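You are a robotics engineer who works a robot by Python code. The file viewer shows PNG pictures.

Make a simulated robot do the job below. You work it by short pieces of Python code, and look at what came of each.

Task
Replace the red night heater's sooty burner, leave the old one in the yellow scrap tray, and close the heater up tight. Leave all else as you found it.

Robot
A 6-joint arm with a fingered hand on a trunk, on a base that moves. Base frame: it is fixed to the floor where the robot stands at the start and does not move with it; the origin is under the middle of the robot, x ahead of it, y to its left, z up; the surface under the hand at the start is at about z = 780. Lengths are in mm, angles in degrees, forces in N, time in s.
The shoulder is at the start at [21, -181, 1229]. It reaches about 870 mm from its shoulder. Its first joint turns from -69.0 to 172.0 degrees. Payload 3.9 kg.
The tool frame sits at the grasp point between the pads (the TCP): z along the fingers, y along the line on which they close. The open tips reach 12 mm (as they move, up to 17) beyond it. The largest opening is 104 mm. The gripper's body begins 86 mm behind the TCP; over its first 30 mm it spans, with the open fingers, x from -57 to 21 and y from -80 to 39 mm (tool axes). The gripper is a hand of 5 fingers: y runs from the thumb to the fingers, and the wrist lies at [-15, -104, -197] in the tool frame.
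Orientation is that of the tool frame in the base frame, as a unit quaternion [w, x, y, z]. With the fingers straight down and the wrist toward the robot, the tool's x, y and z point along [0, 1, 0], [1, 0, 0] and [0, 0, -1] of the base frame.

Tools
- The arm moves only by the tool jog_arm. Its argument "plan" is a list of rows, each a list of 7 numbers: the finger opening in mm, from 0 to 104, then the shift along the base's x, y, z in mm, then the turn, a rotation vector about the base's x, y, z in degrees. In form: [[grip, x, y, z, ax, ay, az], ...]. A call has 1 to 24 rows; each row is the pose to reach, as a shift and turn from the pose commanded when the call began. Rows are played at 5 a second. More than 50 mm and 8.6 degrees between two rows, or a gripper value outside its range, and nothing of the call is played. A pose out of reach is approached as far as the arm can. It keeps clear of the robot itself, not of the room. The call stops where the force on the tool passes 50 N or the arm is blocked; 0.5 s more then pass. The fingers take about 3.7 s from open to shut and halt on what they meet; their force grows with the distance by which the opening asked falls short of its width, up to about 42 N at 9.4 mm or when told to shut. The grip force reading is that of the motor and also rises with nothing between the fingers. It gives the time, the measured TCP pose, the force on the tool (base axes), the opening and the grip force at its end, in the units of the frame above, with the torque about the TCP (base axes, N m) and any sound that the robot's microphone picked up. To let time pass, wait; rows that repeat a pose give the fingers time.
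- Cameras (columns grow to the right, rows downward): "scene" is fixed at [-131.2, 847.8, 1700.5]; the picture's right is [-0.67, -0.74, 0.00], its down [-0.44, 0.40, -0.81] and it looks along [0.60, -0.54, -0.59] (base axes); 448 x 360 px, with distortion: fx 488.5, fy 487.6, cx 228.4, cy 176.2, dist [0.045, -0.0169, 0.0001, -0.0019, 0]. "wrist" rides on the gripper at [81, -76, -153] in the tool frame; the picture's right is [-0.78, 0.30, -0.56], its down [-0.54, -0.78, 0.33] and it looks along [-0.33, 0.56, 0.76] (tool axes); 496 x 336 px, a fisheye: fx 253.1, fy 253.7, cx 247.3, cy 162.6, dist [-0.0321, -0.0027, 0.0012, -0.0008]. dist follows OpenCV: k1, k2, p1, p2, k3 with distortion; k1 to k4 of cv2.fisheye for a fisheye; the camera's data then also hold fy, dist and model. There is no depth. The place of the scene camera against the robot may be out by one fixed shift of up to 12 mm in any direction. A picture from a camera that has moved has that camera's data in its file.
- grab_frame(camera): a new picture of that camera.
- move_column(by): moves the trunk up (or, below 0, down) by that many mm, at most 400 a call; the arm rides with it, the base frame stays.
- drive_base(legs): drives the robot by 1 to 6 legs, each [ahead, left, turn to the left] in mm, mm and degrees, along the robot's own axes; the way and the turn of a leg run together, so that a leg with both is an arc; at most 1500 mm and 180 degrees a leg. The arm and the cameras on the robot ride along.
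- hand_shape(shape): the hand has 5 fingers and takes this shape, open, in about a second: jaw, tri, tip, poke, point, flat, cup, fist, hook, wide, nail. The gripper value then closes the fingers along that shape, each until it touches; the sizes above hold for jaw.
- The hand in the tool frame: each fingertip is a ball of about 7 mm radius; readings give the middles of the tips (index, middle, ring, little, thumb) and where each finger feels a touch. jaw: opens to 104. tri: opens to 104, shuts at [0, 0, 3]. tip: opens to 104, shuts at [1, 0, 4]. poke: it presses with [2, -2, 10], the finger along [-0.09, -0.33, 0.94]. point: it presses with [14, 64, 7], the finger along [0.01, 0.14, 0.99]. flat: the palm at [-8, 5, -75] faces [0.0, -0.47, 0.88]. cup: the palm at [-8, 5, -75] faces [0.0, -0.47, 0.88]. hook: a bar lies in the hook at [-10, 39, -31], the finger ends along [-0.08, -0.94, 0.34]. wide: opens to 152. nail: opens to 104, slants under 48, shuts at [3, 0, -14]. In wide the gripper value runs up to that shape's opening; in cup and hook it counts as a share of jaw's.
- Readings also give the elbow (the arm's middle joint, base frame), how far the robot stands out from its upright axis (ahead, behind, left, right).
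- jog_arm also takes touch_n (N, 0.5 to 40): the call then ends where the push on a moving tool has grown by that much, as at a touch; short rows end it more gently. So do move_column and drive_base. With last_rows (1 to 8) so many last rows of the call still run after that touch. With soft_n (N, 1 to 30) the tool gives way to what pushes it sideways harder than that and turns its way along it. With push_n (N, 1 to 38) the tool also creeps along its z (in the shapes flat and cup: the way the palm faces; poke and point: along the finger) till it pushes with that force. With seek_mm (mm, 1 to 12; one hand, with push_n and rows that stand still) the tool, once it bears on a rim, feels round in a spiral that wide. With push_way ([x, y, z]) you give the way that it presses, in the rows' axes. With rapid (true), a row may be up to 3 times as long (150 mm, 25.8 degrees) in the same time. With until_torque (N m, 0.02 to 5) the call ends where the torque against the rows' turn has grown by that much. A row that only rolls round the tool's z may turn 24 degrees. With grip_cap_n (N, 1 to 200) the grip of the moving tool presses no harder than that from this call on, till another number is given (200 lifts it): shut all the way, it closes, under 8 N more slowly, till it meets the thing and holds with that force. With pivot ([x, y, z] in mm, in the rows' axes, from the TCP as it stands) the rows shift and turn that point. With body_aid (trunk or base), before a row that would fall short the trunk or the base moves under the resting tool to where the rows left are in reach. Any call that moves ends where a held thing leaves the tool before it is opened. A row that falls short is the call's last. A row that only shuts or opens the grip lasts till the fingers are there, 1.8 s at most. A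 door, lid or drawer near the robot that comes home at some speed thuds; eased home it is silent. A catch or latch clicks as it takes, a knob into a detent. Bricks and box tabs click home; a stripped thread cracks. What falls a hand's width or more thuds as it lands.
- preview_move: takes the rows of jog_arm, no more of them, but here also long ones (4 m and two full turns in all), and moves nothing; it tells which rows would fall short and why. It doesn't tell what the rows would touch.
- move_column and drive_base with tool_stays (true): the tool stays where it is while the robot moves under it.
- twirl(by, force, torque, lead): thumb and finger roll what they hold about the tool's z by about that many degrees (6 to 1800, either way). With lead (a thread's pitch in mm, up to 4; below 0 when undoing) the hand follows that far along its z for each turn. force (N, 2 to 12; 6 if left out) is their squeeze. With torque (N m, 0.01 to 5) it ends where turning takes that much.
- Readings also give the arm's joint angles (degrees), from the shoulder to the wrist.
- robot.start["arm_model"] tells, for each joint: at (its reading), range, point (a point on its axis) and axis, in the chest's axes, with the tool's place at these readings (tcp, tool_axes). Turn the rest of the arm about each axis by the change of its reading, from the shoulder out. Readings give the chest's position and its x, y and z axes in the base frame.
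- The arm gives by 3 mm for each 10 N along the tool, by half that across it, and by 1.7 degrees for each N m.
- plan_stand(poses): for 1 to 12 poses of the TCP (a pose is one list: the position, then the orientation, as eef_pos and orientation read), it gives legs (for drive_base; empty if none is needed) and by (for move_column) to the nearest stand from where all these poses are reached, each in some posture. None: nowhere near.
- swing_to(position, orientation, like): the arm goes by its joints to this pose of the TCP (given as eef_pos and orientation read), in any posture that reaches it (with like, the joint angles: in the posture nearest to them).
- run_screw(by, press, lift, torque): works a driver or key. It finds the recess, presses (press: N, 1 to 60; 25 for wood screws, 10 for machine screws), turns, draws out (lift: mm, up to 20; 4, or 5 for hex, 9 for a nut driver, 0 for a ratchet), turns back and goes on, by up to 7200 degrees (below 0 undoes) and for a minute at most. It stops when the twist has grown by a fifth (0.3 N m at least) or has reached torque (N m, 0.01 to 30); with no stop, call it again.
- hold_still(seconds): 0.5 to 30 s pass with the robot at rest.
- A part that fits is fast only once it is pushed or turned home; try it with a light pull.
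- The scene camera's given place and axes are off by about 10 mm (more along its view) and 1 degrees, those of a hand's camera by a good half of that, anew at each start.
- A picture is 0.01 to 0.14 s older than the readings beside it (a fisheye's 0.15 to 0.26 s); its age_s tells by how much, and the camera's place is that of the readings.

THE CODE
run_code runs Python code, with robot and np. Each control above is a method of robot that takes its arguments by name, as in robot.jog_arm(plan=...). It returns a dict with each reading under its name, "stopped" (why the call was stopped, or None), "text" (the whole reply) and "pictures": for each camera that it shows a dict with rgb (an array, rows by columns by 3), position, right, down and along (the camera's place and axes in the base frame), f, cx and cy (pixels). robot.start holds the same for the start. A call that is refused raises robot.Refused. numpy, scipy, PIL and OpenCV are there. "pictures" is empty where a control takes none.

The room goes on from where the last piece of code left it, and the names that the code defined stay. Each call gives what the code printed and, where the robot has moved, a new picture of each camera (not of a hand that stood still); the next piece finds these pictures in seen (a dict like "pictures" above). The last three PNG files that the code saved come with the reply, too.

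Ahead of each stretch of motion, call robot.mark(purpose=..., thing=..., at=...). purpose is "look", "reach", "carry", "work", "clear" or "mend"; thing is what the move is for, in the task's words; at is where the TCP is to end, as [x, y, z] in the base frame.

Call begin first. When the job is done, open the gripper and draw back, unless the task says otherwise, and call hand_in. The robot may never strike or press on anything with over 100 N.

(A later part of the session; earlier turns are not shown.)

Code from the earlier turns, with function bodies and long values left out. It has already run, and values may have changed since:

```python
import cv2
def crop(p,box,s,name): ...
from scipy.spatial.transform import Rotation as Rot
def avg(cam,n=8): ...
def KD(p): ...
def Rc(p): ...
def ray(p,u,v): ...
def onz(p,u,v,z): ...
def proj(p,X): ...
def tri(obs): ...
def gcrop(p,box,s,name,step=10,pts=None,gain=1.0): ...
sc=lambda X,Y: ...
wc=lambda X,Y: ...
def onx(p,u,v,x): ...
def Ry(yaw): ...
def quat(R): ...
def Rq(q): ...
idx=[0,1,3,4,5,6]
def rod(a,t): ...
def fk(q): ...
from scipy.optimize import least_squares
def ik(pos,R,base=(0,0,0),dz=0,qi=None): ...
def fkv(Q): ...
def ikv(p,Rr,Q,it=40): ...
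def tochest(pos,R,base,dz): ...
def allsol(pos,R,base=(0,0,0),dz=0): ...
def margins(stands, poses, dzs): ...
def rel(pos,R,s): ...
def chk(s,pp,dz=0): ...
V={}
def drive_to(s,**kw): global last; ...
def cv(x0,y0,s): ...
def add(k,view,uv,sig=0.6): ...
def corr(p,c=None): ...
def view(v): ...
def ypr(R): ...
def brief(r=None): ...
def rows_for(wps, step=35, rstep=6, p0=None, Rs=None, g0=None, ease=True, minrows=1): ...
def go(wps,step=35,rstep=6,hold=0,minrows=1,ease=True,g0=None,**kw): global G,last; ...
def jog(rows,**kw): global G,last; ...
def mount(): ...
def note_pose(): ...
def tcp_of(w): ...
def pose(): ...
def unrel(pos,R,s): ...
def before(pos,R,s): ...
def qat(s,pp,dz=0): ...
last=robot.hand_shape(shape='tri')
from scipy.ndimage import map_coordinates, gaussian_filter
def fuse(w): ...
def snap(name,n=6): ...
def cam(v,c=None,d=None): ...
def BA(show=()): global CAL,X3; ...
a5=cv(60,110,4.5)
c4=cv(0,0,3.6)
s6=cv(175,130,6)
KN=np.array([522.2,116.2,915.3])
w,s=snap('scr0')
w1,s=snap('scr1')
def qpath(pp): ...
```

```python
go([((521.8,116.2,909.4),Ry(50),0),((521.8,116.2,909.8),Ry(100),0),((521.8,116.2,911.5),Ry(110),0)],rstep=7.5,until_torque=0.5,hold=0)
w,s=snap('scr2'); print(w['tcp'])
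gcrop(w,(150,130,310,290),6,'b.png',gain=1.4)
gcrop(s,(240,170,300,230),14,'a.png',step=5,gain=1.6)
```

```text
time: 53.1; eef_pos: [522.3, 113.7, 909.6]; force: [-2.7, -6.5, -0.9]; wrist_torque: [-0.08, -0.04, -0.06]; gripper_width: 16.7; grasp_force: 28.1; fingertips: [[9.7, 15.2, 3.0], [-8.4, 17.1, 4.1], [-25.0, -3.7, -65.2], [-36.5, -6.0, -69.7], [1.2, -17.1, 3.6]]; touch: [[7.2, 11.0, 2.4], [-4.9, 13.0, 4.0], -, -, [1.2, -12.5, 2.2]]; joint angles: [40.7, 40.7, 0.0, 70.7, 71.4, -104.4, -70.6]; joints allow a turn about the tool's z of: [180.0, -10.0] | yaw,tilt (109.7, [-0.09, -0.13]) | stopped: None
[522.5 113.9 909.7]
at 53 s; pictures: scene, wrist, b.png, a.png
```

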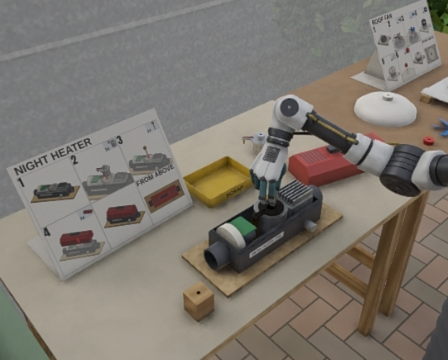

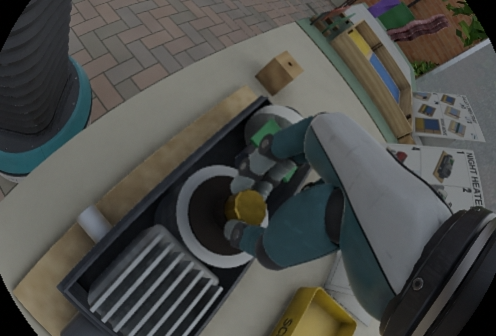

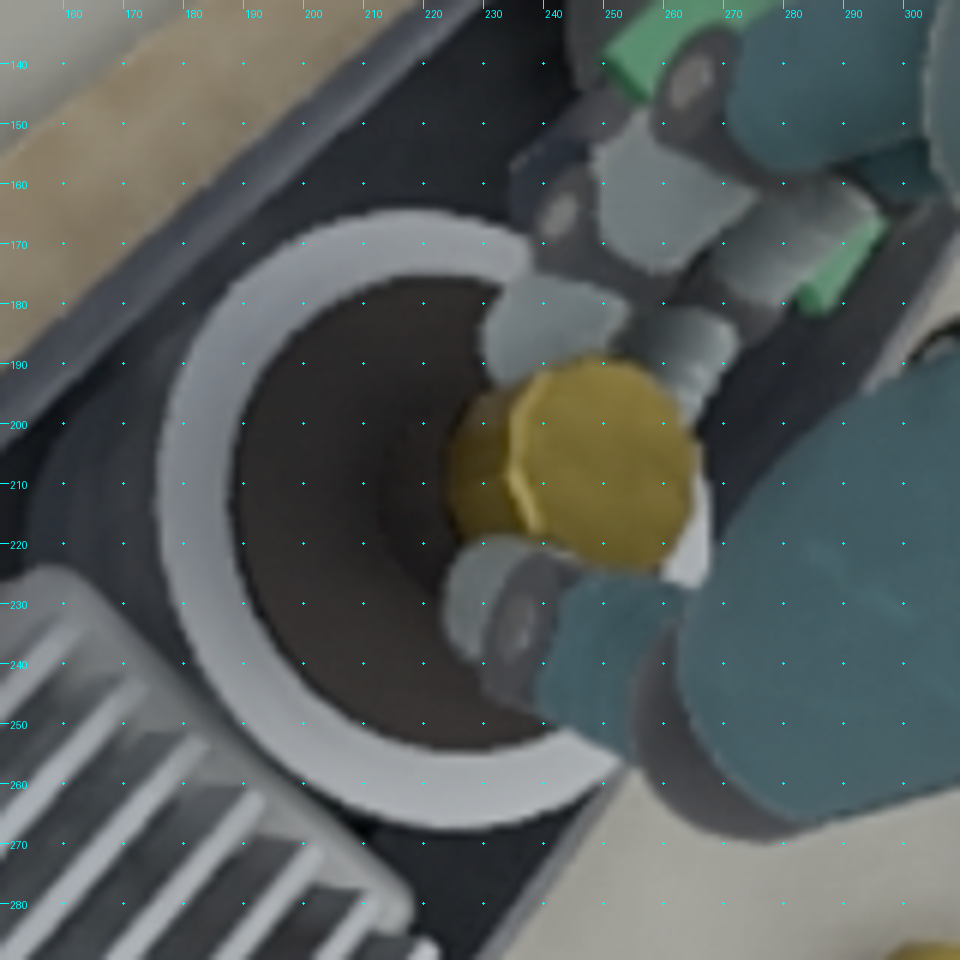

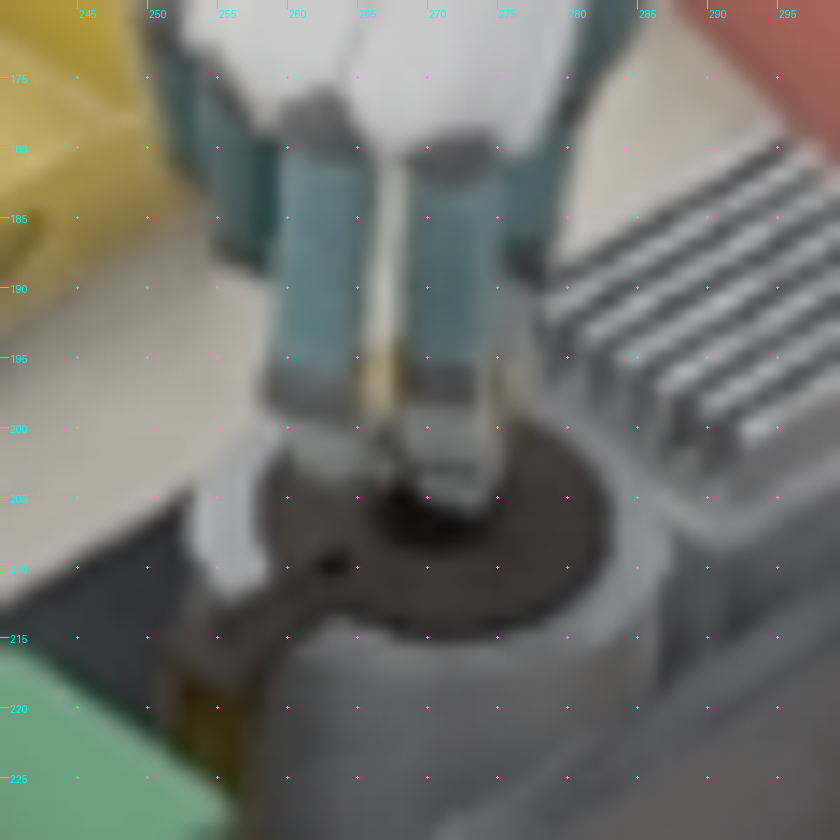

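```python
def circ(c,r,ang,axis=None):
    a=np.radians(ang); P_=np.stack([np.cos(a),np.sin(a),0*a],1)*r
    if axis is not None: P_=P_@axis.T
    return np.array(c)+P_
def chan(w,ch):
    a=w['rgb'].astype(float)
    return {'g':a.mean(2),'y':(a[...,0]+a[...,1])/2-a[...,2],'r':a[...,0]-(a[...,1]+a[...,2])/2}[ch]
def edges_at(w,uv,nrm,sign,rng_=3,ch='g',thr=4):
    g=gaussian_filter(chan(w,ch),.5); t=np.arange(-rng_,rng_+.01,.1)
    Pp=uv[:,None]+t[None,:,None]*nrm[:,None]
    pr=map_coordinates(g,[Pp[...,1],Pp[...,0]],order=3,mode='nearest'); d=np.gradient(pr,.1,axis=1)
    d=np.abs(d) if sign==0 else d*sign
    k=d.argmax(1); ok=(k>1)&(k<len(t)-2)&(d.max(1)>thr)&(uv[:,0]>2)&(uv[:,1]>2)&(uv[:,0]<g.shape[1]-3)&(uv[:,1]<g.shape[0]-3)
    return (uv+t[k][:,None]*nrm)[ok]
def cedges(w,c,r,ang,sign,rng_=3,ch='g',thr=4):
    uv=proj(w,circ(c,r,ang)); tg=proj(w,circ(c,r,ang+.5))-uv; n=np.c_[tg[:,1],-tg[:,0]]; n/=np.linalg.norm(n,axis=1,keepdims=True)
    n*=np.sign(((proj(w,circ(c,r+.5,ang))-uv)*n).sum(1))[:,None]
    return edges_at(w,uv,n,sign,rng_,ch,thr)
def rays(w,uv):
    K,D=KD(w); pt=np.array(uv,float).reshape(-1,1,2)
    x=(cv2.fisheye.undistortPoints(pt,K,D) if w['model']=='fisheye' else cv2.undistortPoints(pt,K,D))[:,0]
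    d=np.c_[x,np.ones(len(x))]@Rc(w).T; return np.array(w['position']),d/np.linalg.norm(d,axis=1,keepdims=True)
def onzs(w,uv,z):
    o,d=rays(w,uv); return o+d*((z-o[2])/d[:,2])[:,None]
def fitc(w,uv,c,r,free='xyz'):
    o,d=rays(w,uv); x=np.r_[c,r].astype(float); m=np.array([k in free for k in 'xyzr'])
    def f(v):
        x[m]=v; X=o+d*((x[2]-o[2])/d[:,2])[:,None]; return np.hypot(*(X[:,:2]-x[:2]).T)-x[3]
    s=least_squares(f,x[m].copy(),loss='cauchy',f_scale=.25); e=f(s.x); return x.copy(),float(np.median(np.abs(e))),len(e)
def findc(w,c,r,ang,sign,free='xyz',ch='g',rng_=4,thr=4):
    x=np.r_[c,r]
    for rr in (rng_,2,1.5):
        uv=cedges(w,x[:3],x[3],ang,sign,rr,ch,thr); x,e,n=fitc(w,uv,x[:3],x[3],free)
    return x,round(e,2),n,uv
np.set_printoptions(precision=2,suppress=True)
for v in ('4','5','pin_pre','pin_grip','pin_up1','scr0','scr1','scr2'):
    w=cam(v); y=ypr(w['R'])[0]
    ang=np.arange(0,360,3.) if v in '45' else y+np.arange(15,205,3.)
    ang=ang[np.abs((ang-90+180)%360-180)>14]
    a=findc(w,(522.3,115.5,877),43.5,ang,-1,'xyr'); b=findc(w,(522.3,115.5,877),33,ang,1,'xyr')
    print(v,w['tcp'],'ring',a[:3],'flange',b[:3])
gcrop(w,(150,130,310,290),6,'b.png',gain=1.4,pts=np.r_[a[3],b[3]])
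```

```text
4 [497.98 -59.18 976.11] ring (array([523.1 , 114.96, 877.  ,  44.27]), 0.13, 110) flange (array([524.07, 115.88, 877.  ,  34.66]), 0.26, 94)
5 [523.37 116.93 975.4 ] ring (array([523.34, 113.94, 877.  ,  44.38]), 0.21, 108) flange (array([524.44, 113.82, 877.  ,  34.79]), 0.2, 111)
pin_pre [522.43 117.08 909.67] ring (array([522.89, 115.24, 877.  ,  44.3 ]), 0.12, 54) flange (array([524.04, 115.15, 877.  ,  34.86]), 0.17, 53)
pin_grip [522.31 116.77 909.57] ring (array([523.16, 115.39, 877.  ,  44.42]), 0.08, 55) flange (array([523.87, 115.26, 877.  ,  34.54]), 0.09, 55)
pin_up1 [521.78 117.18 925.59] ring (array([523.08, 113.82, 877.  ,  44.89]), 0.1, 55) flange (array([523.38, 113.89, 877.  ,  34.63]), 0.12, 55)
scr0 [521.09 117.02 909.15] ring (array([523.27, 114.64, 877.  ,  44.51]), 0.1, 54) flange (array([523.84, 114.34, 877.  ,  34.59]), 0.09, 54)
scr1 [521.35 115.   909.08] ring (array([523.04, 114.77, 877.  ,  44.5 ]), 0.08, 55) flange (array([523.86, 114.54, 877.  ,  34.72]), 0.18, 55)
scr2 [522.52 113.87 909.68] ring (array([523.49, 115.21, 877.  ,  44.59]), 0.09, 64) flange (array([523.19, 115.25, 877.  ,  34.52]), 0.16, 64)
at 53 s; pictures: b.png
```

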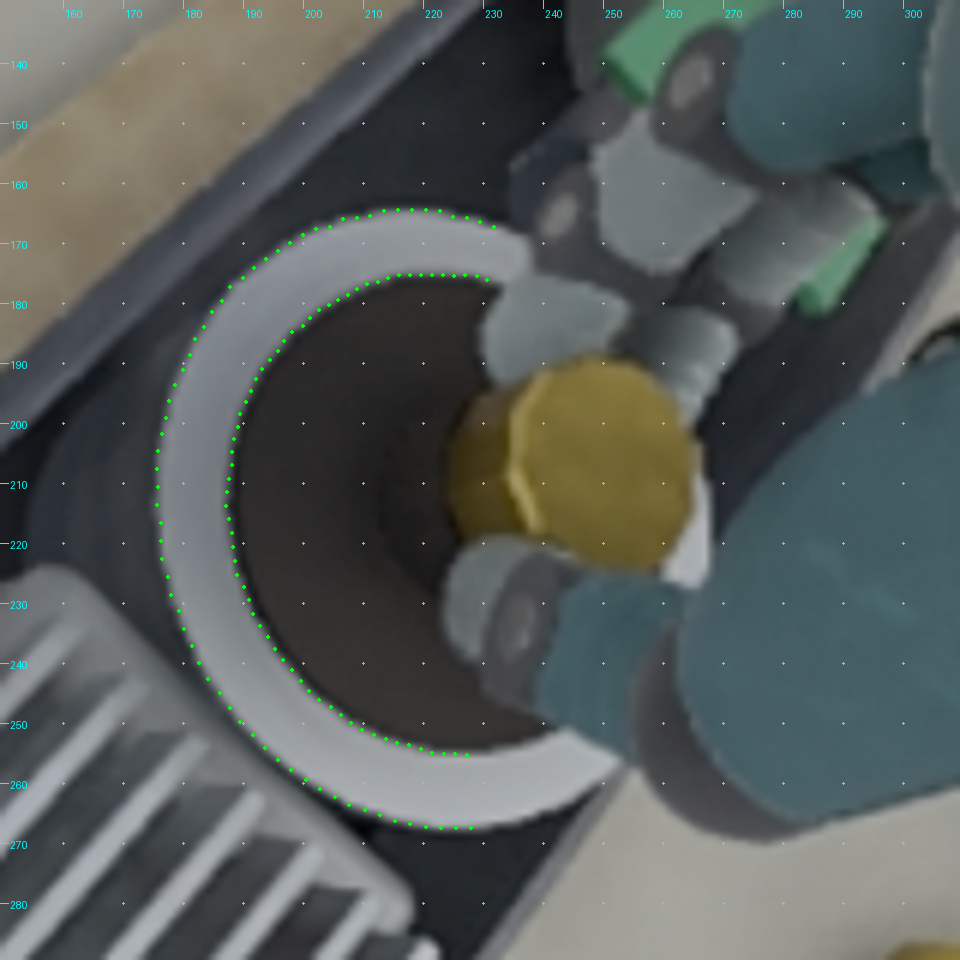

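```python
AX0=np.array([523.2,114.8]); RR_=44.45
def ring(v,free='xy'):
    w=cam(v) if isinstance(v,str) else v; y=ypr(w['R'])[0]
    ang=y+np.arange(15,205,3.); ang=ang[np.abs((ang-90+180)%360-180)>14]
    return findc(w,(*AX0,877),RR_,ang,-1,free)
def knobz(v,z0=915.5):
    w=cam(v); y=ypr(w['R'])[0]; a=ring(v)[0]
    k=findc(w,(a[0],a[1],z0),12.8,y+np.arange(-110,40,3.),-1,'xy',ch='y',thr=3)
    # slide along the ray to the point nearest the axis
    o=w['position'];d=k[0][:3]-o;t=((a[:2]-o[:2])@d[:2])/(d[:2]@d[:2]);X=o+t*d
    return X[2].round(2),(X[:2]-a[:2]).round(2),k[1],k[2]
for v in ('pin_pre','pin_grip','scr0','scr1','scr2'): print(v,knobz(v))
```

```text
pin_pre (np.float64(914.13), array([0.02, 0.11]), 0.16, 50)
pin_grip (np.float64(914.37), array([0.04, 0.18]), 0.16, 50)
scr0 (np.float64(914.55), array([0.09, 0.11]), 0.1, 50)
scr1 (np.float64(914.41), array([0.06, 0.16]), 0.16, 50)
scr2 (np.float64(914.97), array([-0.22,  0.11]), 0.18, 50)
at 53 s; pictures: none, as the robot has not moved
```

```python
jog([[38,0,0,0,0,0,0]])
tp=np.array([*AX0,909.5])-Ry(35)@np.array([1,0,0])
go([(tp,Ry(35),44)],rstep=7)
last=robot.hand_shape(shape='tip'); G=104; brief()
w,s=snap('tw0'); print(w['tcp'],ring('tw0')[:3],knobz('tw0'))
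a=ring('tw0')[0]; print('axis in tool',w['R'].T@(np.array([a[0],a[1],906])-w['tcp']))
```

```text
time: 56.1; eef_pos: [522.1, 110.9, 909.5]; force: [-0.4, 1.1, 0.6]; mean force: [-0.43, -0.03, -0.09]; wrist_torque: [-0.01, 0.02, 0.0]; gripper_width: 39.0; grasp_force: 0.0; fingertips: [[9.3, 25.9, 4.1], [-9.8, 25.6, 3.8], [-25.2, -6.5, -55.5], [-37.3, -8.4, -62.2], [-0.6, -26.9, 2.7]]; joint angles: [40.1, 41.3, 0.0, 71.1, 72.4, -104.2, -71.2]; joints allow a turn about the tool's z of: [180.0, -10.0] | yaw,tilt (110.28, [0.0, 0.0]) | stopped: None
time: 59.3; eef_pos: [523.8, 119.2, 911.1]; force: [0.8, -0.5, -1.2]; wrist_torque: [-0.02, -0.02, 0.0]; gripper_width: 43.7; grasp_force: 0.2; fingertips: [[8.9, 28.7, 3.7], [-7.7, 29.5, 4.0], [-25.2, -6.5, -55.5], [-37.3, -8.4, -62.2], [0.1, -28.7, 3.0]]; joint angles: [15.9, 42.1, 0.0, 104.2, 35.9, -77.7, 15.0]; joints allow a turn about the tool's z of: [100.0, -90.0] | yaw,tilt (34.72, [-0.15, 0.46]) | stopped: None
time: 60.2; eef_pos: [523.3, 118.7, 911.6]; force: [-0.3, 0.3, -0.1]; wrist_torque: [0.0, -0.03, 0.02]; gripper_width: 101.0; grasp_force: 0.0; fingertips: [[0.9, 56.0, 3.2], [-9.5, -3.6, -45.9], [-25.2, -6.5, -55.5], [-37.3, -8.4, -62.2], [0.1, -58.9, 1.6]]; joint angles: [15.8, 42.2, 0.0, 104.3, 36.0, -77.7, 14.9] | yaw,tilt (34.72, [-0.04, 0.41]) | stopped: None
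[523.49 119.22 911.58] (array([522.  , 113.17, 877.  ,  44.45]), 0.16, 48) (np.float64(915.95), array([0.02, 0.07]), 0.16, 50)
axis in tool [-4.17 -4.69  5.54]
at 60 s; pictures: scene, wrist
```

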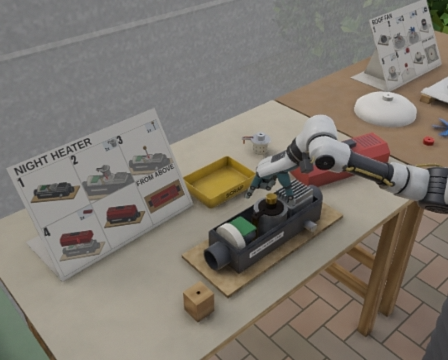

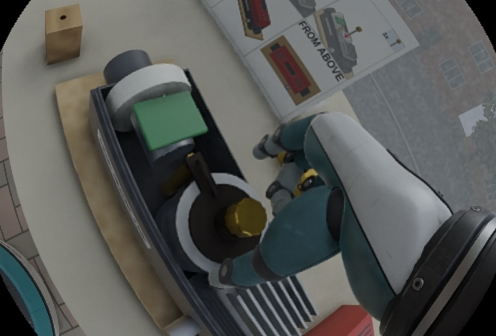

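```python
LOG=[]
CMD=[np.array([523.5,119.6,911.3]),Ry(34.9)]
def _run(rows,**kw):
    global last,G
    rows=[[float(x) for x in r] for r in rows]
    last=robot.jog_arm(plan=rows,**kw); G=rows[-1][0]; r=rows[-1]
    p,R=pose()
    if last['stopped'] is None and not any(k in kw for k in ('push_n','soft_n','pivot')):
        CMD[0]=CMD[0]+r[1:4]; CMD[1]=Rot.from_rotvec(np.radians(r[4:])).as_matrix()@CMD[1]
    else: CMD[0],CMD[1]=p,R
    LOG.append((CMD[0].copy(),CMD[1].copy(),p,R,{k:v for k,v in last.items() if k not in('pictures',)}))
    brief(); print('   cmd',CMD[0],'meas',p)
jog=_run
def go(wps,step=35,rstep=6,hold=0,minrows=1,ease=True,g0=None,**kw):
    rows=rows_for(wps,step,rstep,p0=CMD[0],Rs=CMD[1],minrows=minrows,ease=ease,g0=g0); rows=(rows+[rows[-1]]*hold)[:24]
    t=robot.preview_move(plan=rows)['text']
    if 'short' in t: print('NOT MOVED:',t); raise RuntimeError('short')
    _run(rows,**kw)
def rebase(): CMD[0],CMD[1]=pose()
go([((523.6,113.8,910),Ry(35),36)],minrows=2,g0=36,hold=1)
w,s=snap('tw1'); a=ring('tw1')[0]; print(a,knobz('tw1'),'axis in tool',w['R'].T@(np.array([a[0],a[1],906])-w['tcp']))
```

```text
time: 61.4; eef_pos: [524.3, 114.9, 910.5]; force: [-0.3, -0.4, 0.0]; wrist_torque: [-0.01, -0.04, -0.02]; gripper_width: 40.8; grasp_force: 7.1; fingertips: [[0.5, 25.3, 4.8], [-8.1, -4.2, -46.3], [-25.2, -6.5, -55.5], [-37.3, -8.4, -62.2], [0.0, -27.6, 3.4]]; joint angles: [14.9, 43.5, 0.0, 104.3, 37.1, -76.7, 15.3]; joints allow a turn about the tool's z of: [100.0, -90.0] | yaw,tilt (34.82, [-0.04, 0.41]) | stopped: None
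   cmd [523.6 113.8 910. ] meas [524.67 114.61 909.66]
[523.25 115.19 877.    44.45] (np.float64(914.46), array([-0., -0.]), 0.13, 50) axis in tool [ 1.26 -0.84  3.67]
at 61 s; pictures: scene, wrist
```

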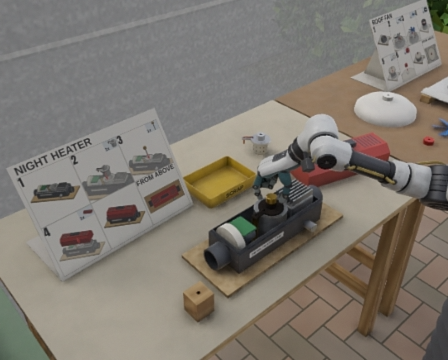

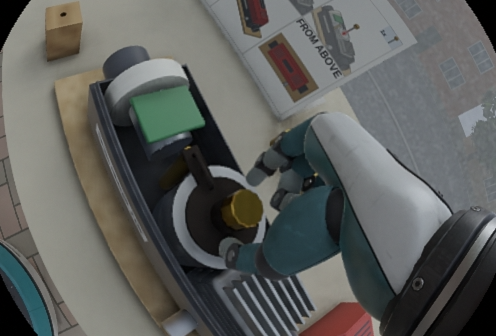

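```python
robot.mark(purpose='work',thing="burner's thumb screw",at=[524,115,914])
last=robot.twirl(by=-720,force=8,lead=-1.5); print(last['text'])
w,s=snap('tw2'); a=ring('tw2')[0]; print(w['tcp'],a,knobz('tw2',917))
gcrop(w,(190,160,290,260),9,'b.png',gain=1.4)
gcrop(s,(240,170,300,230),14,'a.png',step=5,gain=1.6)
```

```text
time: 122.6
eef_pos: [524.2, 114.5, 913.0]
orientation: [-0.01, -0.128, 0.992, 0.006]
force: [0.1, -0.4, -0.5]
mean force: [-0.38, 0.26, -0.32]
wrist_torque: [0.01, 0.02, 0.01]
gripper_width: 37.1
grasp_force: 0.1
shape: tip
fingertips: [[0.5, 25.3, 4.8], [-7.8, -4.6, -49.0], [-25.0, -7.0, -56.6], [-37.5, -8.3, -62.9], [0.6, -27.1, 2.5]]
joint angles: [38.7, 42.4, 0.0, 73.0, 73.8, -101.0, -65.1]
elbow: [262.7, -66.7, 1053.2]
trunk travel left (down, up): [-334.0, 123.0]
robot x, y, heading: [-137.0, 124.1, 40.2]
stands out: [570.0, 312.0, 294.0, 589.0]
chest position: [-151.7, 108.2, 1230.3]
chest axes: [[0.7632, 0.6447, -0.0426], [-0.6452, 0.764, 0.0038], [0.035, 0.0246, 0.9991]]
fingers rolled: -550.0
strokes: 6
[524.14 114.72 912.71] [523.93 115.02 877.    44.45] (np.float64(917.07), array([ 0.03, -0.02]), 0.14, 48)
at 123 s; pictures: scene, wrist, b.png, a.png
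```

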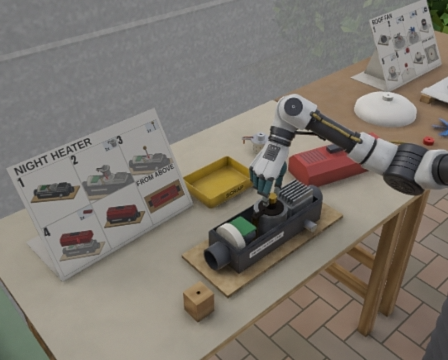

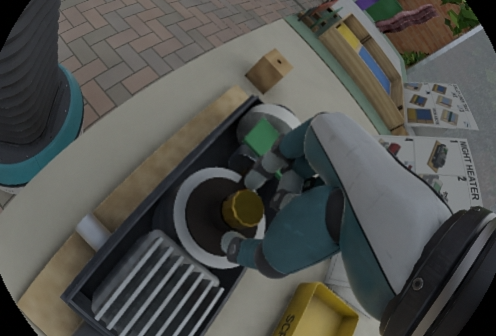

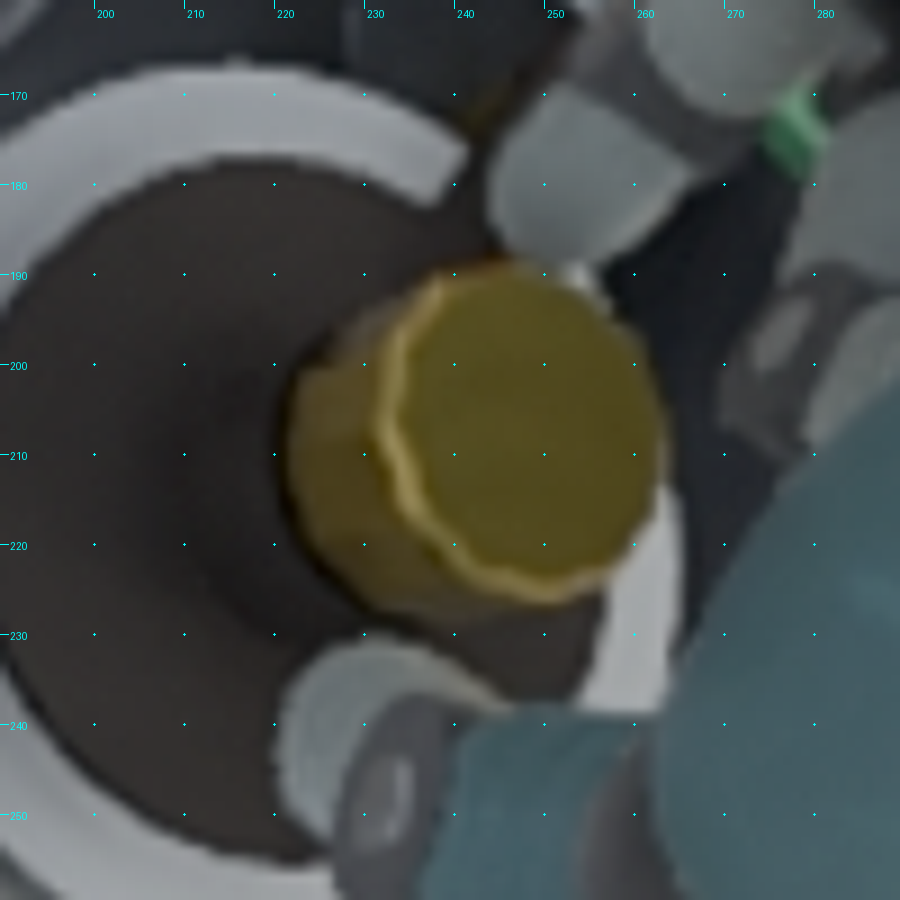

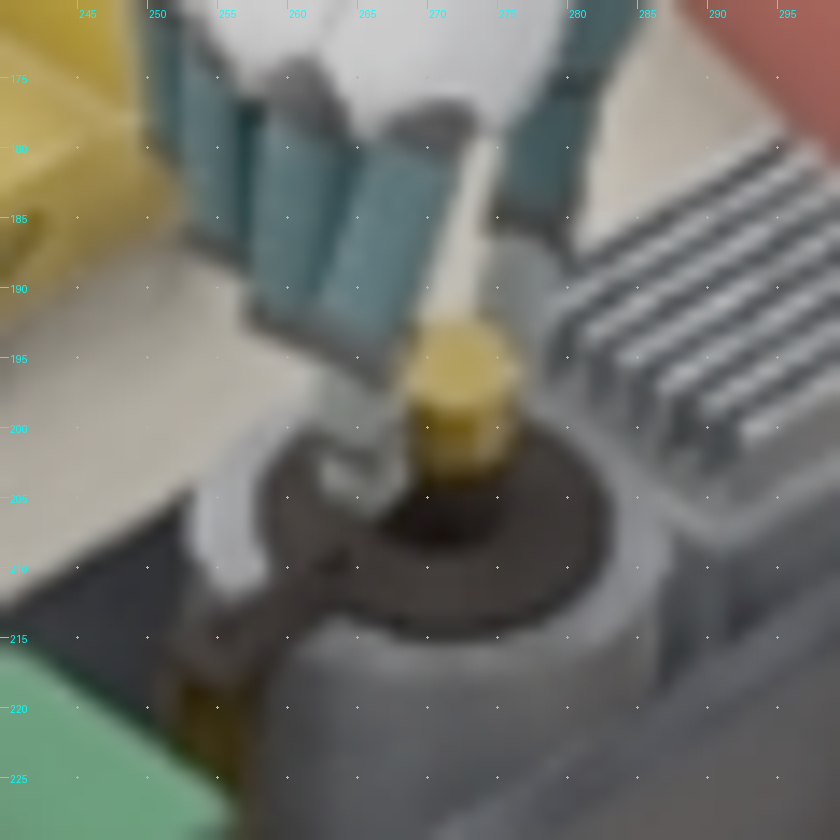

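```python
print(tri([(cam('4'),*c4(432,489)),(cam('5'),*a5(645,785))]), tri([(cam('4'),*c4(432,489)),(cam('5'),*a5(645,785)),(cam('S'),*s6(712,424))]))
print(pose()[0],ypr(pose()[1]))
```

```text
(array([492.36,  61.84, 889.34]), [0.2, 0.2]) (array([491.85,  61.71, 891.1 ]), [0.5, 0.7, 0.5])
[524.14 114.72 912.71] (104.63, [-1.21, 0.55])
at 123 s; pictures: none, as the robot has not moved
```

```python
last=robot.hand_shape(shape='tri'); G=104; rebase()
AX0=np.array([523.3,114.8])
def undo_stroke(zk,name,y0=-50,y1=110,pull=3.0):
    z=zk-5.5
    go([((*AX0,z),Ry(y0),37)],rstep=16,g0=37)
    jog([[0,0,0,0,0,0,0]]*1,grip_cap_n=14)
    if last['grasp_force']<11: jog([[0,0,0,0,0,0,0]]*2)
    w0,_=snap(name+'a',3)
    go([((*AX0,z+.6),Ry(y1-25),0),((*AX0,z+.7+pull),Ry(y1),0)],rstep=12)
    w,s=snap(name); print('knob before',knobz(name+'a',zk),'after',knobz(name,zk+2),'tcp',w0['tcp'],w['tcp'])
    return w,s
try:
    w,s=undo_stroke(917.1,'u1')
    gcrop(w,(190,160,290,260),9,'b.png',gain=1.4)
except robot.Refused as e: print('refused',e)
```

```text
time: 126.6; eef_pos: [523.1, 116.4, 912.8]; force: [0.0, -0.3, -0.2]; wrist_torque: [0.02, 0.01, 0.01]; gripper_width: 38.0; grasp_force: 0.0; fingertips: [[7.5, 24.9, 3.9], [-9.4, 25.4, 4.0], [-25.0, -6.3, -54.8], [-36.8, -7.7, -61.9], [-0.3, -25.3, 2.6]]; joint angles: [35.1, 14.0, 0.0, 82.0, -26.6, -108.7, 73.0]; joints allow a turn about the tool's z of: [20.0, -170.0] | yaw,tilt (-50.23, [-0.11, -0.04]) | stopped: None
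   cmd [523.3 114.8 911.6] meas [523.79 116.64 912.7 ]
time: 128.4; eef_pos: [523.0, 115.2, 912.8]; force: [0.4, -1.3, -1.0]; mean force: [0.52, -0.91, 0.31]; wrist_torque: [-0.04, 0.0, -0.03]; gripper_width: 21.0; grasp_force: 9.7; fingertips: [[9.3, 15.6, 3.3], [-7.6, 17.3, 3.9], [-25.0, -7.2, -60.7], [-36.0, -6.5, -66.6], [1.3, -18.5, 3.0]]; touch: [[6.0, 11.9, 4.3], [-6.5, 13.5, 3.9], -, -, [-0.2, -12.8, 2.5]]; joint angles: [35.1, 14.0, 0.0, 82.1, -26.5, -108.6, 72.8]; joints allow a turn about the tool's z of: [20.0, -170.0] | yaw,tilt (-49.87, [-0.22, -0.08]) | stopped: None
   cmd [523.3 114.8 911.6] meas [523.34 115.98 912.86]
time: 129.3; eef_pos: [523.0, 115.4, 912.9]; force: [1.8, -2.4, -0.1]; mean force: [1.3, -1.62, 0.2]; wrist_torque: [-0.02, -0.01, 0.02]; gripper_width: 21.0; grasp_force: 10.8; fingertips: [[9.3, 15.6, 3.3], [-9.0, 17.2, 4.4], [-25.1, -4.7, -64.1], [-37.4, -5.0, -69.9], [1.3, -18.5, 3.0]]; touch: [[5.8, 12.3, 2.8], [-8.0, 13.8, 3.6], -, -, [-1.7, -13.1, 3.3]]; joint angles: [35.1, 14.0, 0.0, 82.1, -26.5, -108.6, 72.8]; joints allow a turn about the tool's z of: [20.0, -170.0] | yaw,tilt (-49.87, [-0.22, -0.08]) | stopped: None
   cmd [523.3 114.8 911.6] meas [523.35 116.17 912.96]
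time: 133.4; eef_pos: [521.8, 114.9, 913.8]; force: [-4.5, -1.4, -2.8]; wrist_torque: [-0.03, 0.0, -0.02]; gripper_width: 20.1; grasp_force: 14.3; fingertips: [[8.9, 15.8, 3.6], [-7.6, 16.0, 4.3], [-25.2, -5.6, -65.8], [-37.4, -5.0, -69.9], [1.6, -17.4, 3.0]]; touch: [[6.4, 11.8, 3.6], [-7.0, 11.8, 4.5], -, -, [0.0, -14.2, 2.8]]; joint angles: [40.8, 41.1, 0.0, 70.7, 72.3, -104.5, -70.8]; joints allow a turn about the tool's z of: [180.0, -10.0] | yaw,tilt (110.04, [-0.04, 0.23]) | stopped: None
   cmd [523.3 114.8 915.3] meas [522.63 114.41 913.14]
knob before (np.float64(917.64), array([ 0., -0.]), 0.12, 50) after (np.float64(917.43), array([-0.04,  0.02]), 0.18, 50) tcp [523.35 116.17 912.96] [522.63 114.41 913.14]
at 133 s; pictures: scene, wrist, b.png
```

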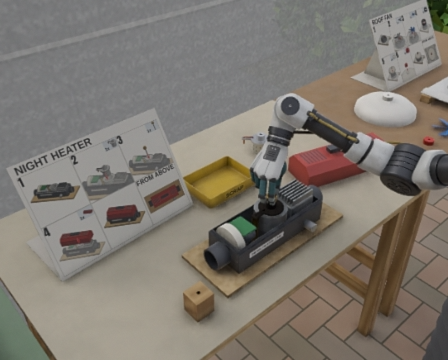

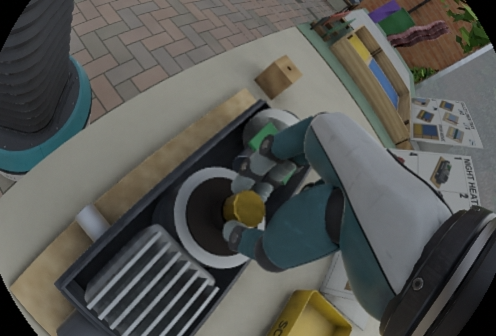

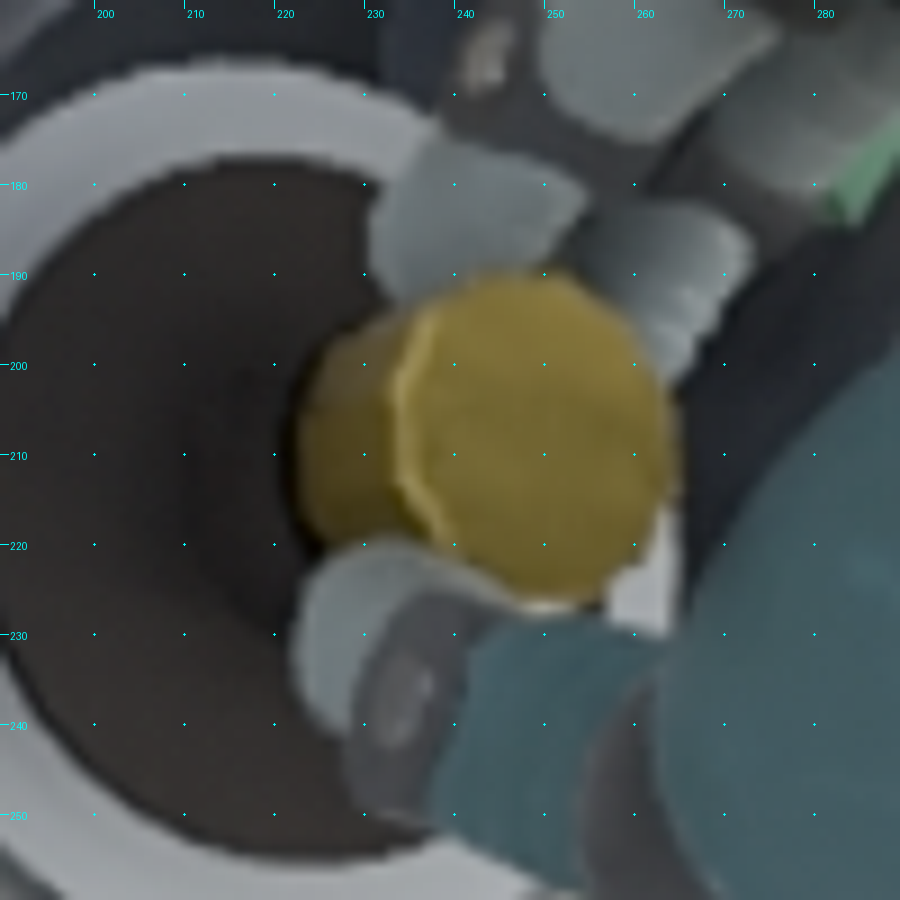

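```python
def knobz(v,z0=915.5):
    w=cam(v); y=ypr(w['R'])[0]; a=ring(v,'xyz')[0]
    k=findc(w,(a[0],a[1],z0+a[2]-877),12.8,y+np.arange(-110,40,3.),-1,'xy',ch='y',thr=3)
    o=w['position'];d=k[0][:3]-o;t=((a[:2]-o[:2])@d[:2])/(d[:2]@d[:2]);X=o+t*d
    return float((X[2]-a[2]+877).round(2)),(X[:2]-a[:2]).round(2),k[1],k[2]
for v in ('pin_pre','pin_grip','scr0','scr1','scr2','tw0','tw1','tw2','u1a','u1'): print(v,knobz(v,916))
jog([[0,0,0,1.5,0,0,0],[0,0,0,3,0,0,0],[0,0,0,3,0,0,0],[0,0,0,3,0,0,0]])
w,s=snap('u1p'); print(knobz('u1p',919))
```

```text
pin_pre (914.49, array([0.02, 0.08]), 0.17, 50)
pin_grip (914.42, array([0.04, 0.17]), 0.16, 50)
scr0 (914.24, array([0.09, 0.12]), 0.1, 50)
scr1 (914.22, array([0.05, 0.14]), 0.18, 50)
scr2 (914.42, array([-0.27,  0.14]), 0.17, 50)
tw0 (914.29, array([0.06, 0.23]), 0.11, 50)
tw1 (914.02, array([0.01, 0.04]), 0.1, 50)
tw2 (917.15, array([ 0.03, -0.02]), 0.11, 48)
u1a (917.06, array([ 0.11, -0.01]), 0.15, 50)
u1 (918.06, array([-0.11,  0.05]), 0.21, 50)
time: 134.3; eef_pos: [522.2, 114.4, 914.4]; force: [-4.1, -3.5, -9.5]; mean force: [-4.5, -4.5, -7.89]; wrist_torque: [0.02, 0.01, -0.02]; gripper_width: 19.8; grasp_force: 14.4; fingertips: [[8.9, 15.8, 3.6], [-7.6, 16.0, 4.3], [-25.2, -5.6, -65.8], [-37.4, -5.0, -69.9], [2.5, -18.8, 2.4]]; touch: [[6.2, 12.2, 3.8], [-6.9, 12.3, 4.7], -, -, [0.3, -13.7, 3.6]]; joint angles: [40.9, 41.0, 0.0, 71.0, 72.1, -104.7, -70.5]; joints allow a turn about the tool's z of: [170.0, -10.0] | yaw,tilt (110.15, [-0.25, 0.07]) | stopped: None
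   cmd [523.3 114.8 918.3] meas [522.19 114.85 914.42]
(917.49, array([-0.07,  0.04]), 0.16, 50)
at 134 s; pictures: scene, wrist
```

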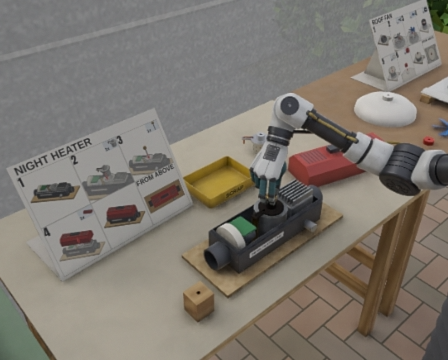

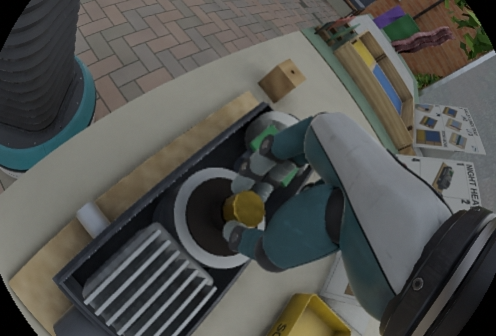

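```python
import io,contextlib
def quiet(f,*a,**k):
    with contextlib.redirect_stdout(io.StringIO()): f(*a,**k)
    if last['stopped'] or 'heard' in last: print('!!',last['stopped'],last.get('heard'))
def undo_stroke(zk,name,y0=-50,y1=110,pull=4.0):
    z=zk-6.5
    quiet(jog,[[37,0,0,z+1-CMD[0][2],0,0,0]])
    quiet(go,[((AX0[0],AX0[1]-1,z),Ry(y0),37)],rstep=16)
    quiet(jog,[[0,0,0,0,0,0,0]],grip_cap_n=14)
    quiet(go,[((*AX0,z+1.5),Ry(y1-25),0),((*AX0,z+1.5+pull),Ry(y1),0)],rstep=12)
    w,s=snap(name); k=knobz(name,zk+2); print(name,'t',last['time'],'F',last['force'],'T',last['wrist_torque'],'grip',last['grasp_force'],'cmd',CMD[0],'tcp',w['tcp'],'knob',k)
    return k[0],last['force'][2]
zk=917.8; NST=1
for i in range(3):
    NST+=1
    k,fz=undo_stroke(zk,'u%d'%NST)
    if fz>-2 or k-zk>1.9: break
    zk=(k+zk+.7)/2
gcrop(V['u%d'%NST][0],(190,160,290,260),9,'b.png',gain=1.4)
```

```text
u2 t 145.6 F [-5.1, -0.3, -6.2] T [0.06, 0.01, -0.07] grip 13.7 cmd [523.3 114.8 916.8] tcp [522.96 115.24 912.47] knob (918.01, array([-0.23,  0.12]), 0.17, 50)
u3 t 156.5 F [-3.9, -0.2, -6.3] T [0.04, 0.02, -0.01] grip 14.4 cmd [523.3  114.8  917.25] tcp [523.68 114.61 913.13] knob (918.12, array([-0.01,  0.  ]), 0.14, 50)
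u4 t 167.4 F [-4.2, -0.9, -6.8] T [0.02, -0.01, -0.02] grip 14.0 cmd [523.3  114.8  917.54] tcp [522.97 114.84 913.59] knob (918.83, array([-0.27,  0.14]), 0.14, 50)
at 167 s; pictures: scene, wrist, b.png
```

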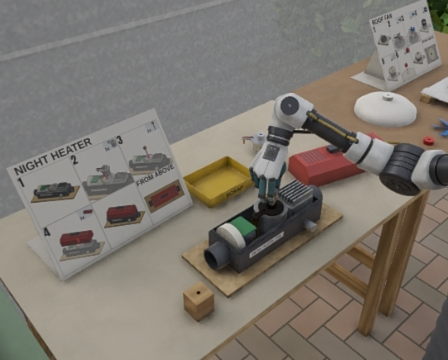

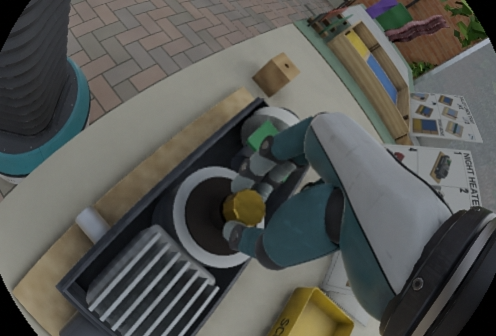

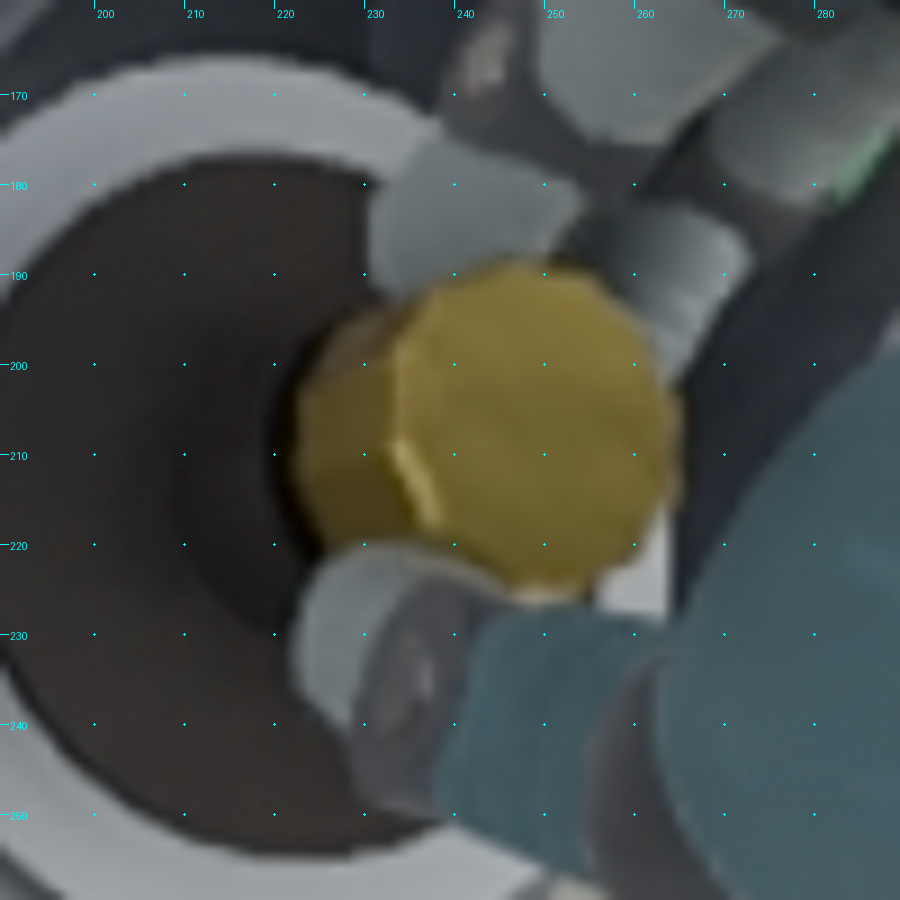

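```python
jog([[0,-1.6,-.4,0,0,0,0]]*4)
w,s=snap('u4b'); print(knobz('u4b',919))
```

```text
time: 168.2; eef_pos: [521.1, 113.4, 913.6]; force: [-2.7, -1.4, -6.9]; mean force: [-3.13, -1.36, -6.87]; wrist_torque: [0.02, -0.02, -0.03]; gripper_width: 17.0; grasp_force: 14.4; fingertips: [[8.8, 15.4, 4.4], [-7.8, 15.9, 4.1], [-24.7, -4.3, -66.5], [-36.7, -4.5, -70.9], [0.1, -19.4, 2.2]]; touch: [[6.4, 10.9, 3.8], [-5.4, 12.0, 3.7], -, -, [-0.1, -13.2, 2.7]]; joint angles: [40.5, 41.1, 0.0, 71.6, 72.1, -104.6, -70.2]; joints allow a turn about the tool's z of: [170.0, -10.0] | yaw,tilt (110.04, [0.04, -0.23]) | stopped: None
   cmd [521.7  114.4  917.54] meas [521.96 113.89 913.73]
(919.54, array([-0.2,  0.1]), 0.19, 50)
at 168 s; pictures: scene, wrist
```

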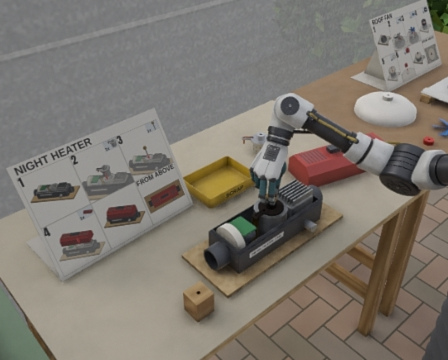

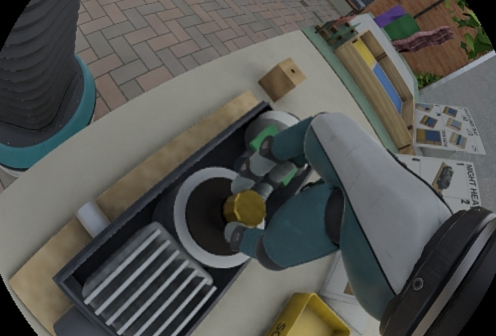

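```python
def undo_stroke(zk,name,y0=-55,y1=112,pull=4.0):
    z=zk-6.5
    quiet(jog,[[37,0,0,z+1-CMD[0][2],0,0,0]])
    quiet(go,[((AX0[0],AX0[1]-1,z),Ry(y0),37)],rstep=16)
    snap(name+'a',4); ka=knobz(name+'a',zk); print(name,'open: touch',last.get('touch'),'knob',ka)
    quiet(jog,[[0,0,0,0,0,0,0]],grip_cap_n=14)
    quiet(go,[((AX0[0]-1,AX0[1],z+1.5),Ry(y1-25),0),((AX0[0]-1.5,AX0[1]-.3,z+1.5+pull),Ry(y1),0)],rstep=12)
    w,s=snap(name); k=knobz(name,zk+2); print(name,'t',last['time'],'F',last['force'],'T',last['wrist_torque'],'grip',last['grasp_force'],'cmd',CMD[0],'tcp',w['tcp'],'knob',k)
    return k[0],last['force'][2]
zk=919.2
for i in range(3):
    NST+=1
    k,fz=undo_stroke(zk,'u%d'%NST)
    if fz>-3 or k-zk>2.2: break
    zk=(k+zk+.6)/2
gcrop(V['u%d'%NST][0],(190,160,290,260),9,'b.png',gain=1.4)
```

```text
u5 open: touch None knob (919.29, array([ 0.04, -0.01]), 0.17, 50)
u5 t 179.7 F [-3.3, -1.8, -6.1] T [0.01, 0.03, 0.0] grip 14.6 cmd [521.8 114.5 918.2] tcp [521.41 114.13 915.01] knob (919.55, array([ 0.11, -0.05]), 0.13, 50)
u6 open: touch None knob (919.61, array([ 0.2 , -0.05]), 0.13, 50)
u6 t 189.8 F [-1.0, 0.1, -2.7] T [0.01, -0.01, 0.0] grip 8.8 cmd [521.8  114.5  918.67] tcp [522.48 115.22 918.4 ] knob (927.41, array([ 0.83, -0.4 ]), 0.25, 50)
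at 190 s; pictures: scene, wrist, b.png
```

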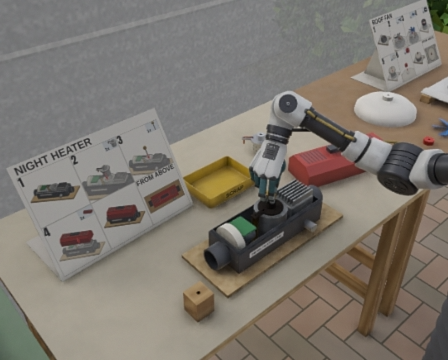

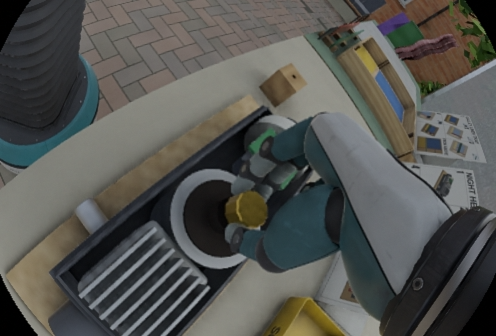

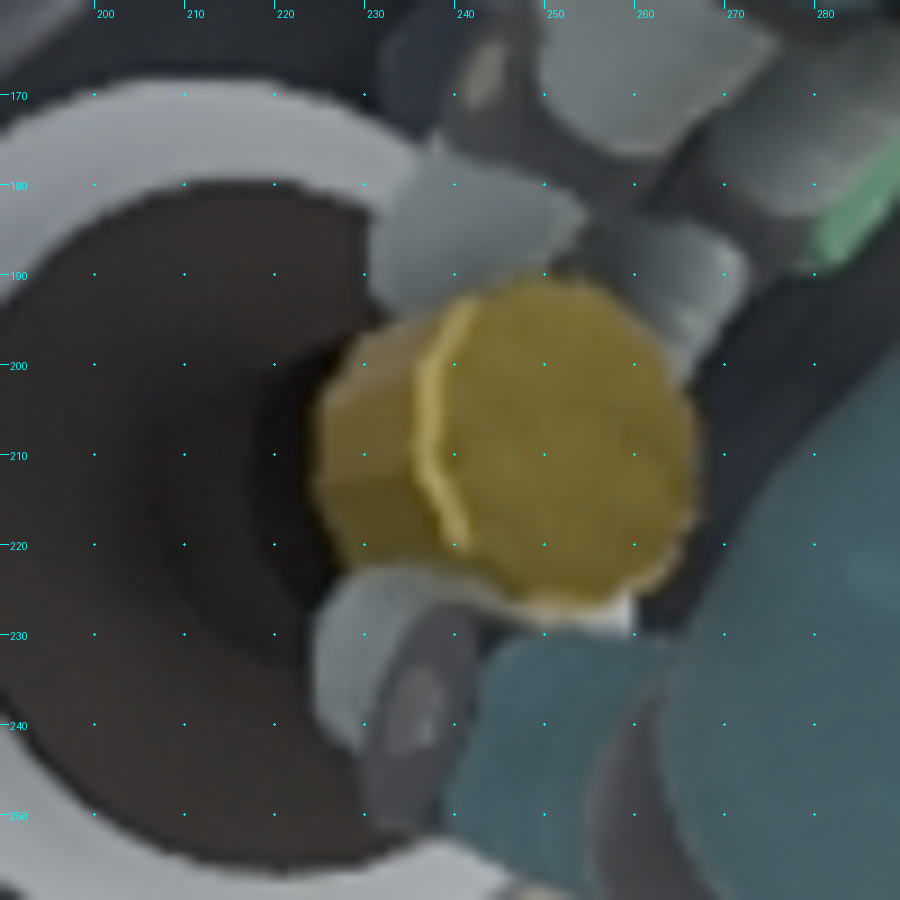

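```python
robot.mark(purpose='carry',thing="burner's thumb screw",at=[456,415,860])
go([((522.5,114.3,923),Ry(105),0),((523.3,113.8,935),Ry(38),0),((523.3,113.8,950),Ry(35),0)],step=6,rstep=8,grip_cap_n=16)
w,s=snap('out1'); print(ring('out1')[:3],knobz('out1',957))
gcrop(w,(150,130,310,290),6,'b.png',gain=1.6)
gcrop(s,(240,160,300,230),14,'a.png',step=5,gain=1.6)
```

```text
time: 193.4; eef_pos: [524.9, 113.0, 950.9]; force: [0.2, 0.1, -0.7]; wrist_torque: [-0.01, 0.0, 0.03]; gripper_width: 17.6; grasp_force: 15.4; fingertips: [[9.0, 13.8, 5.0], [-7.5, 14.7, 4.4], [-24.8, -4.2, -64.7], [-37.4, -4.7, -69.8], [0.5, -18.7, 2.7]]; touch: [[7.4, 11.6, 3.7], [-6.4, 11.2, 4.5], -, -, [0.9, -14.0, 2.8]]; joint angles: [18.3, 46.2, 0.0, 107.2, 39.4, -82.1, 17.1]; joints allow a turn about the tool's z of: [90.0, -80.0] | yaw,tilt (34.72, [0.2, -0.11]) | stopped: None
   cmd [523.3 113.8 950. ] meas [524.54 114.05 950.6 ]
(array([523.64, 114.76, 877.  ,  44.45]), 0.15, 54) (959.21, array([-0.23, -1.01]), 0.16, 50)
at 193 s; pictures: scene, wrist, b.png, a.png
```

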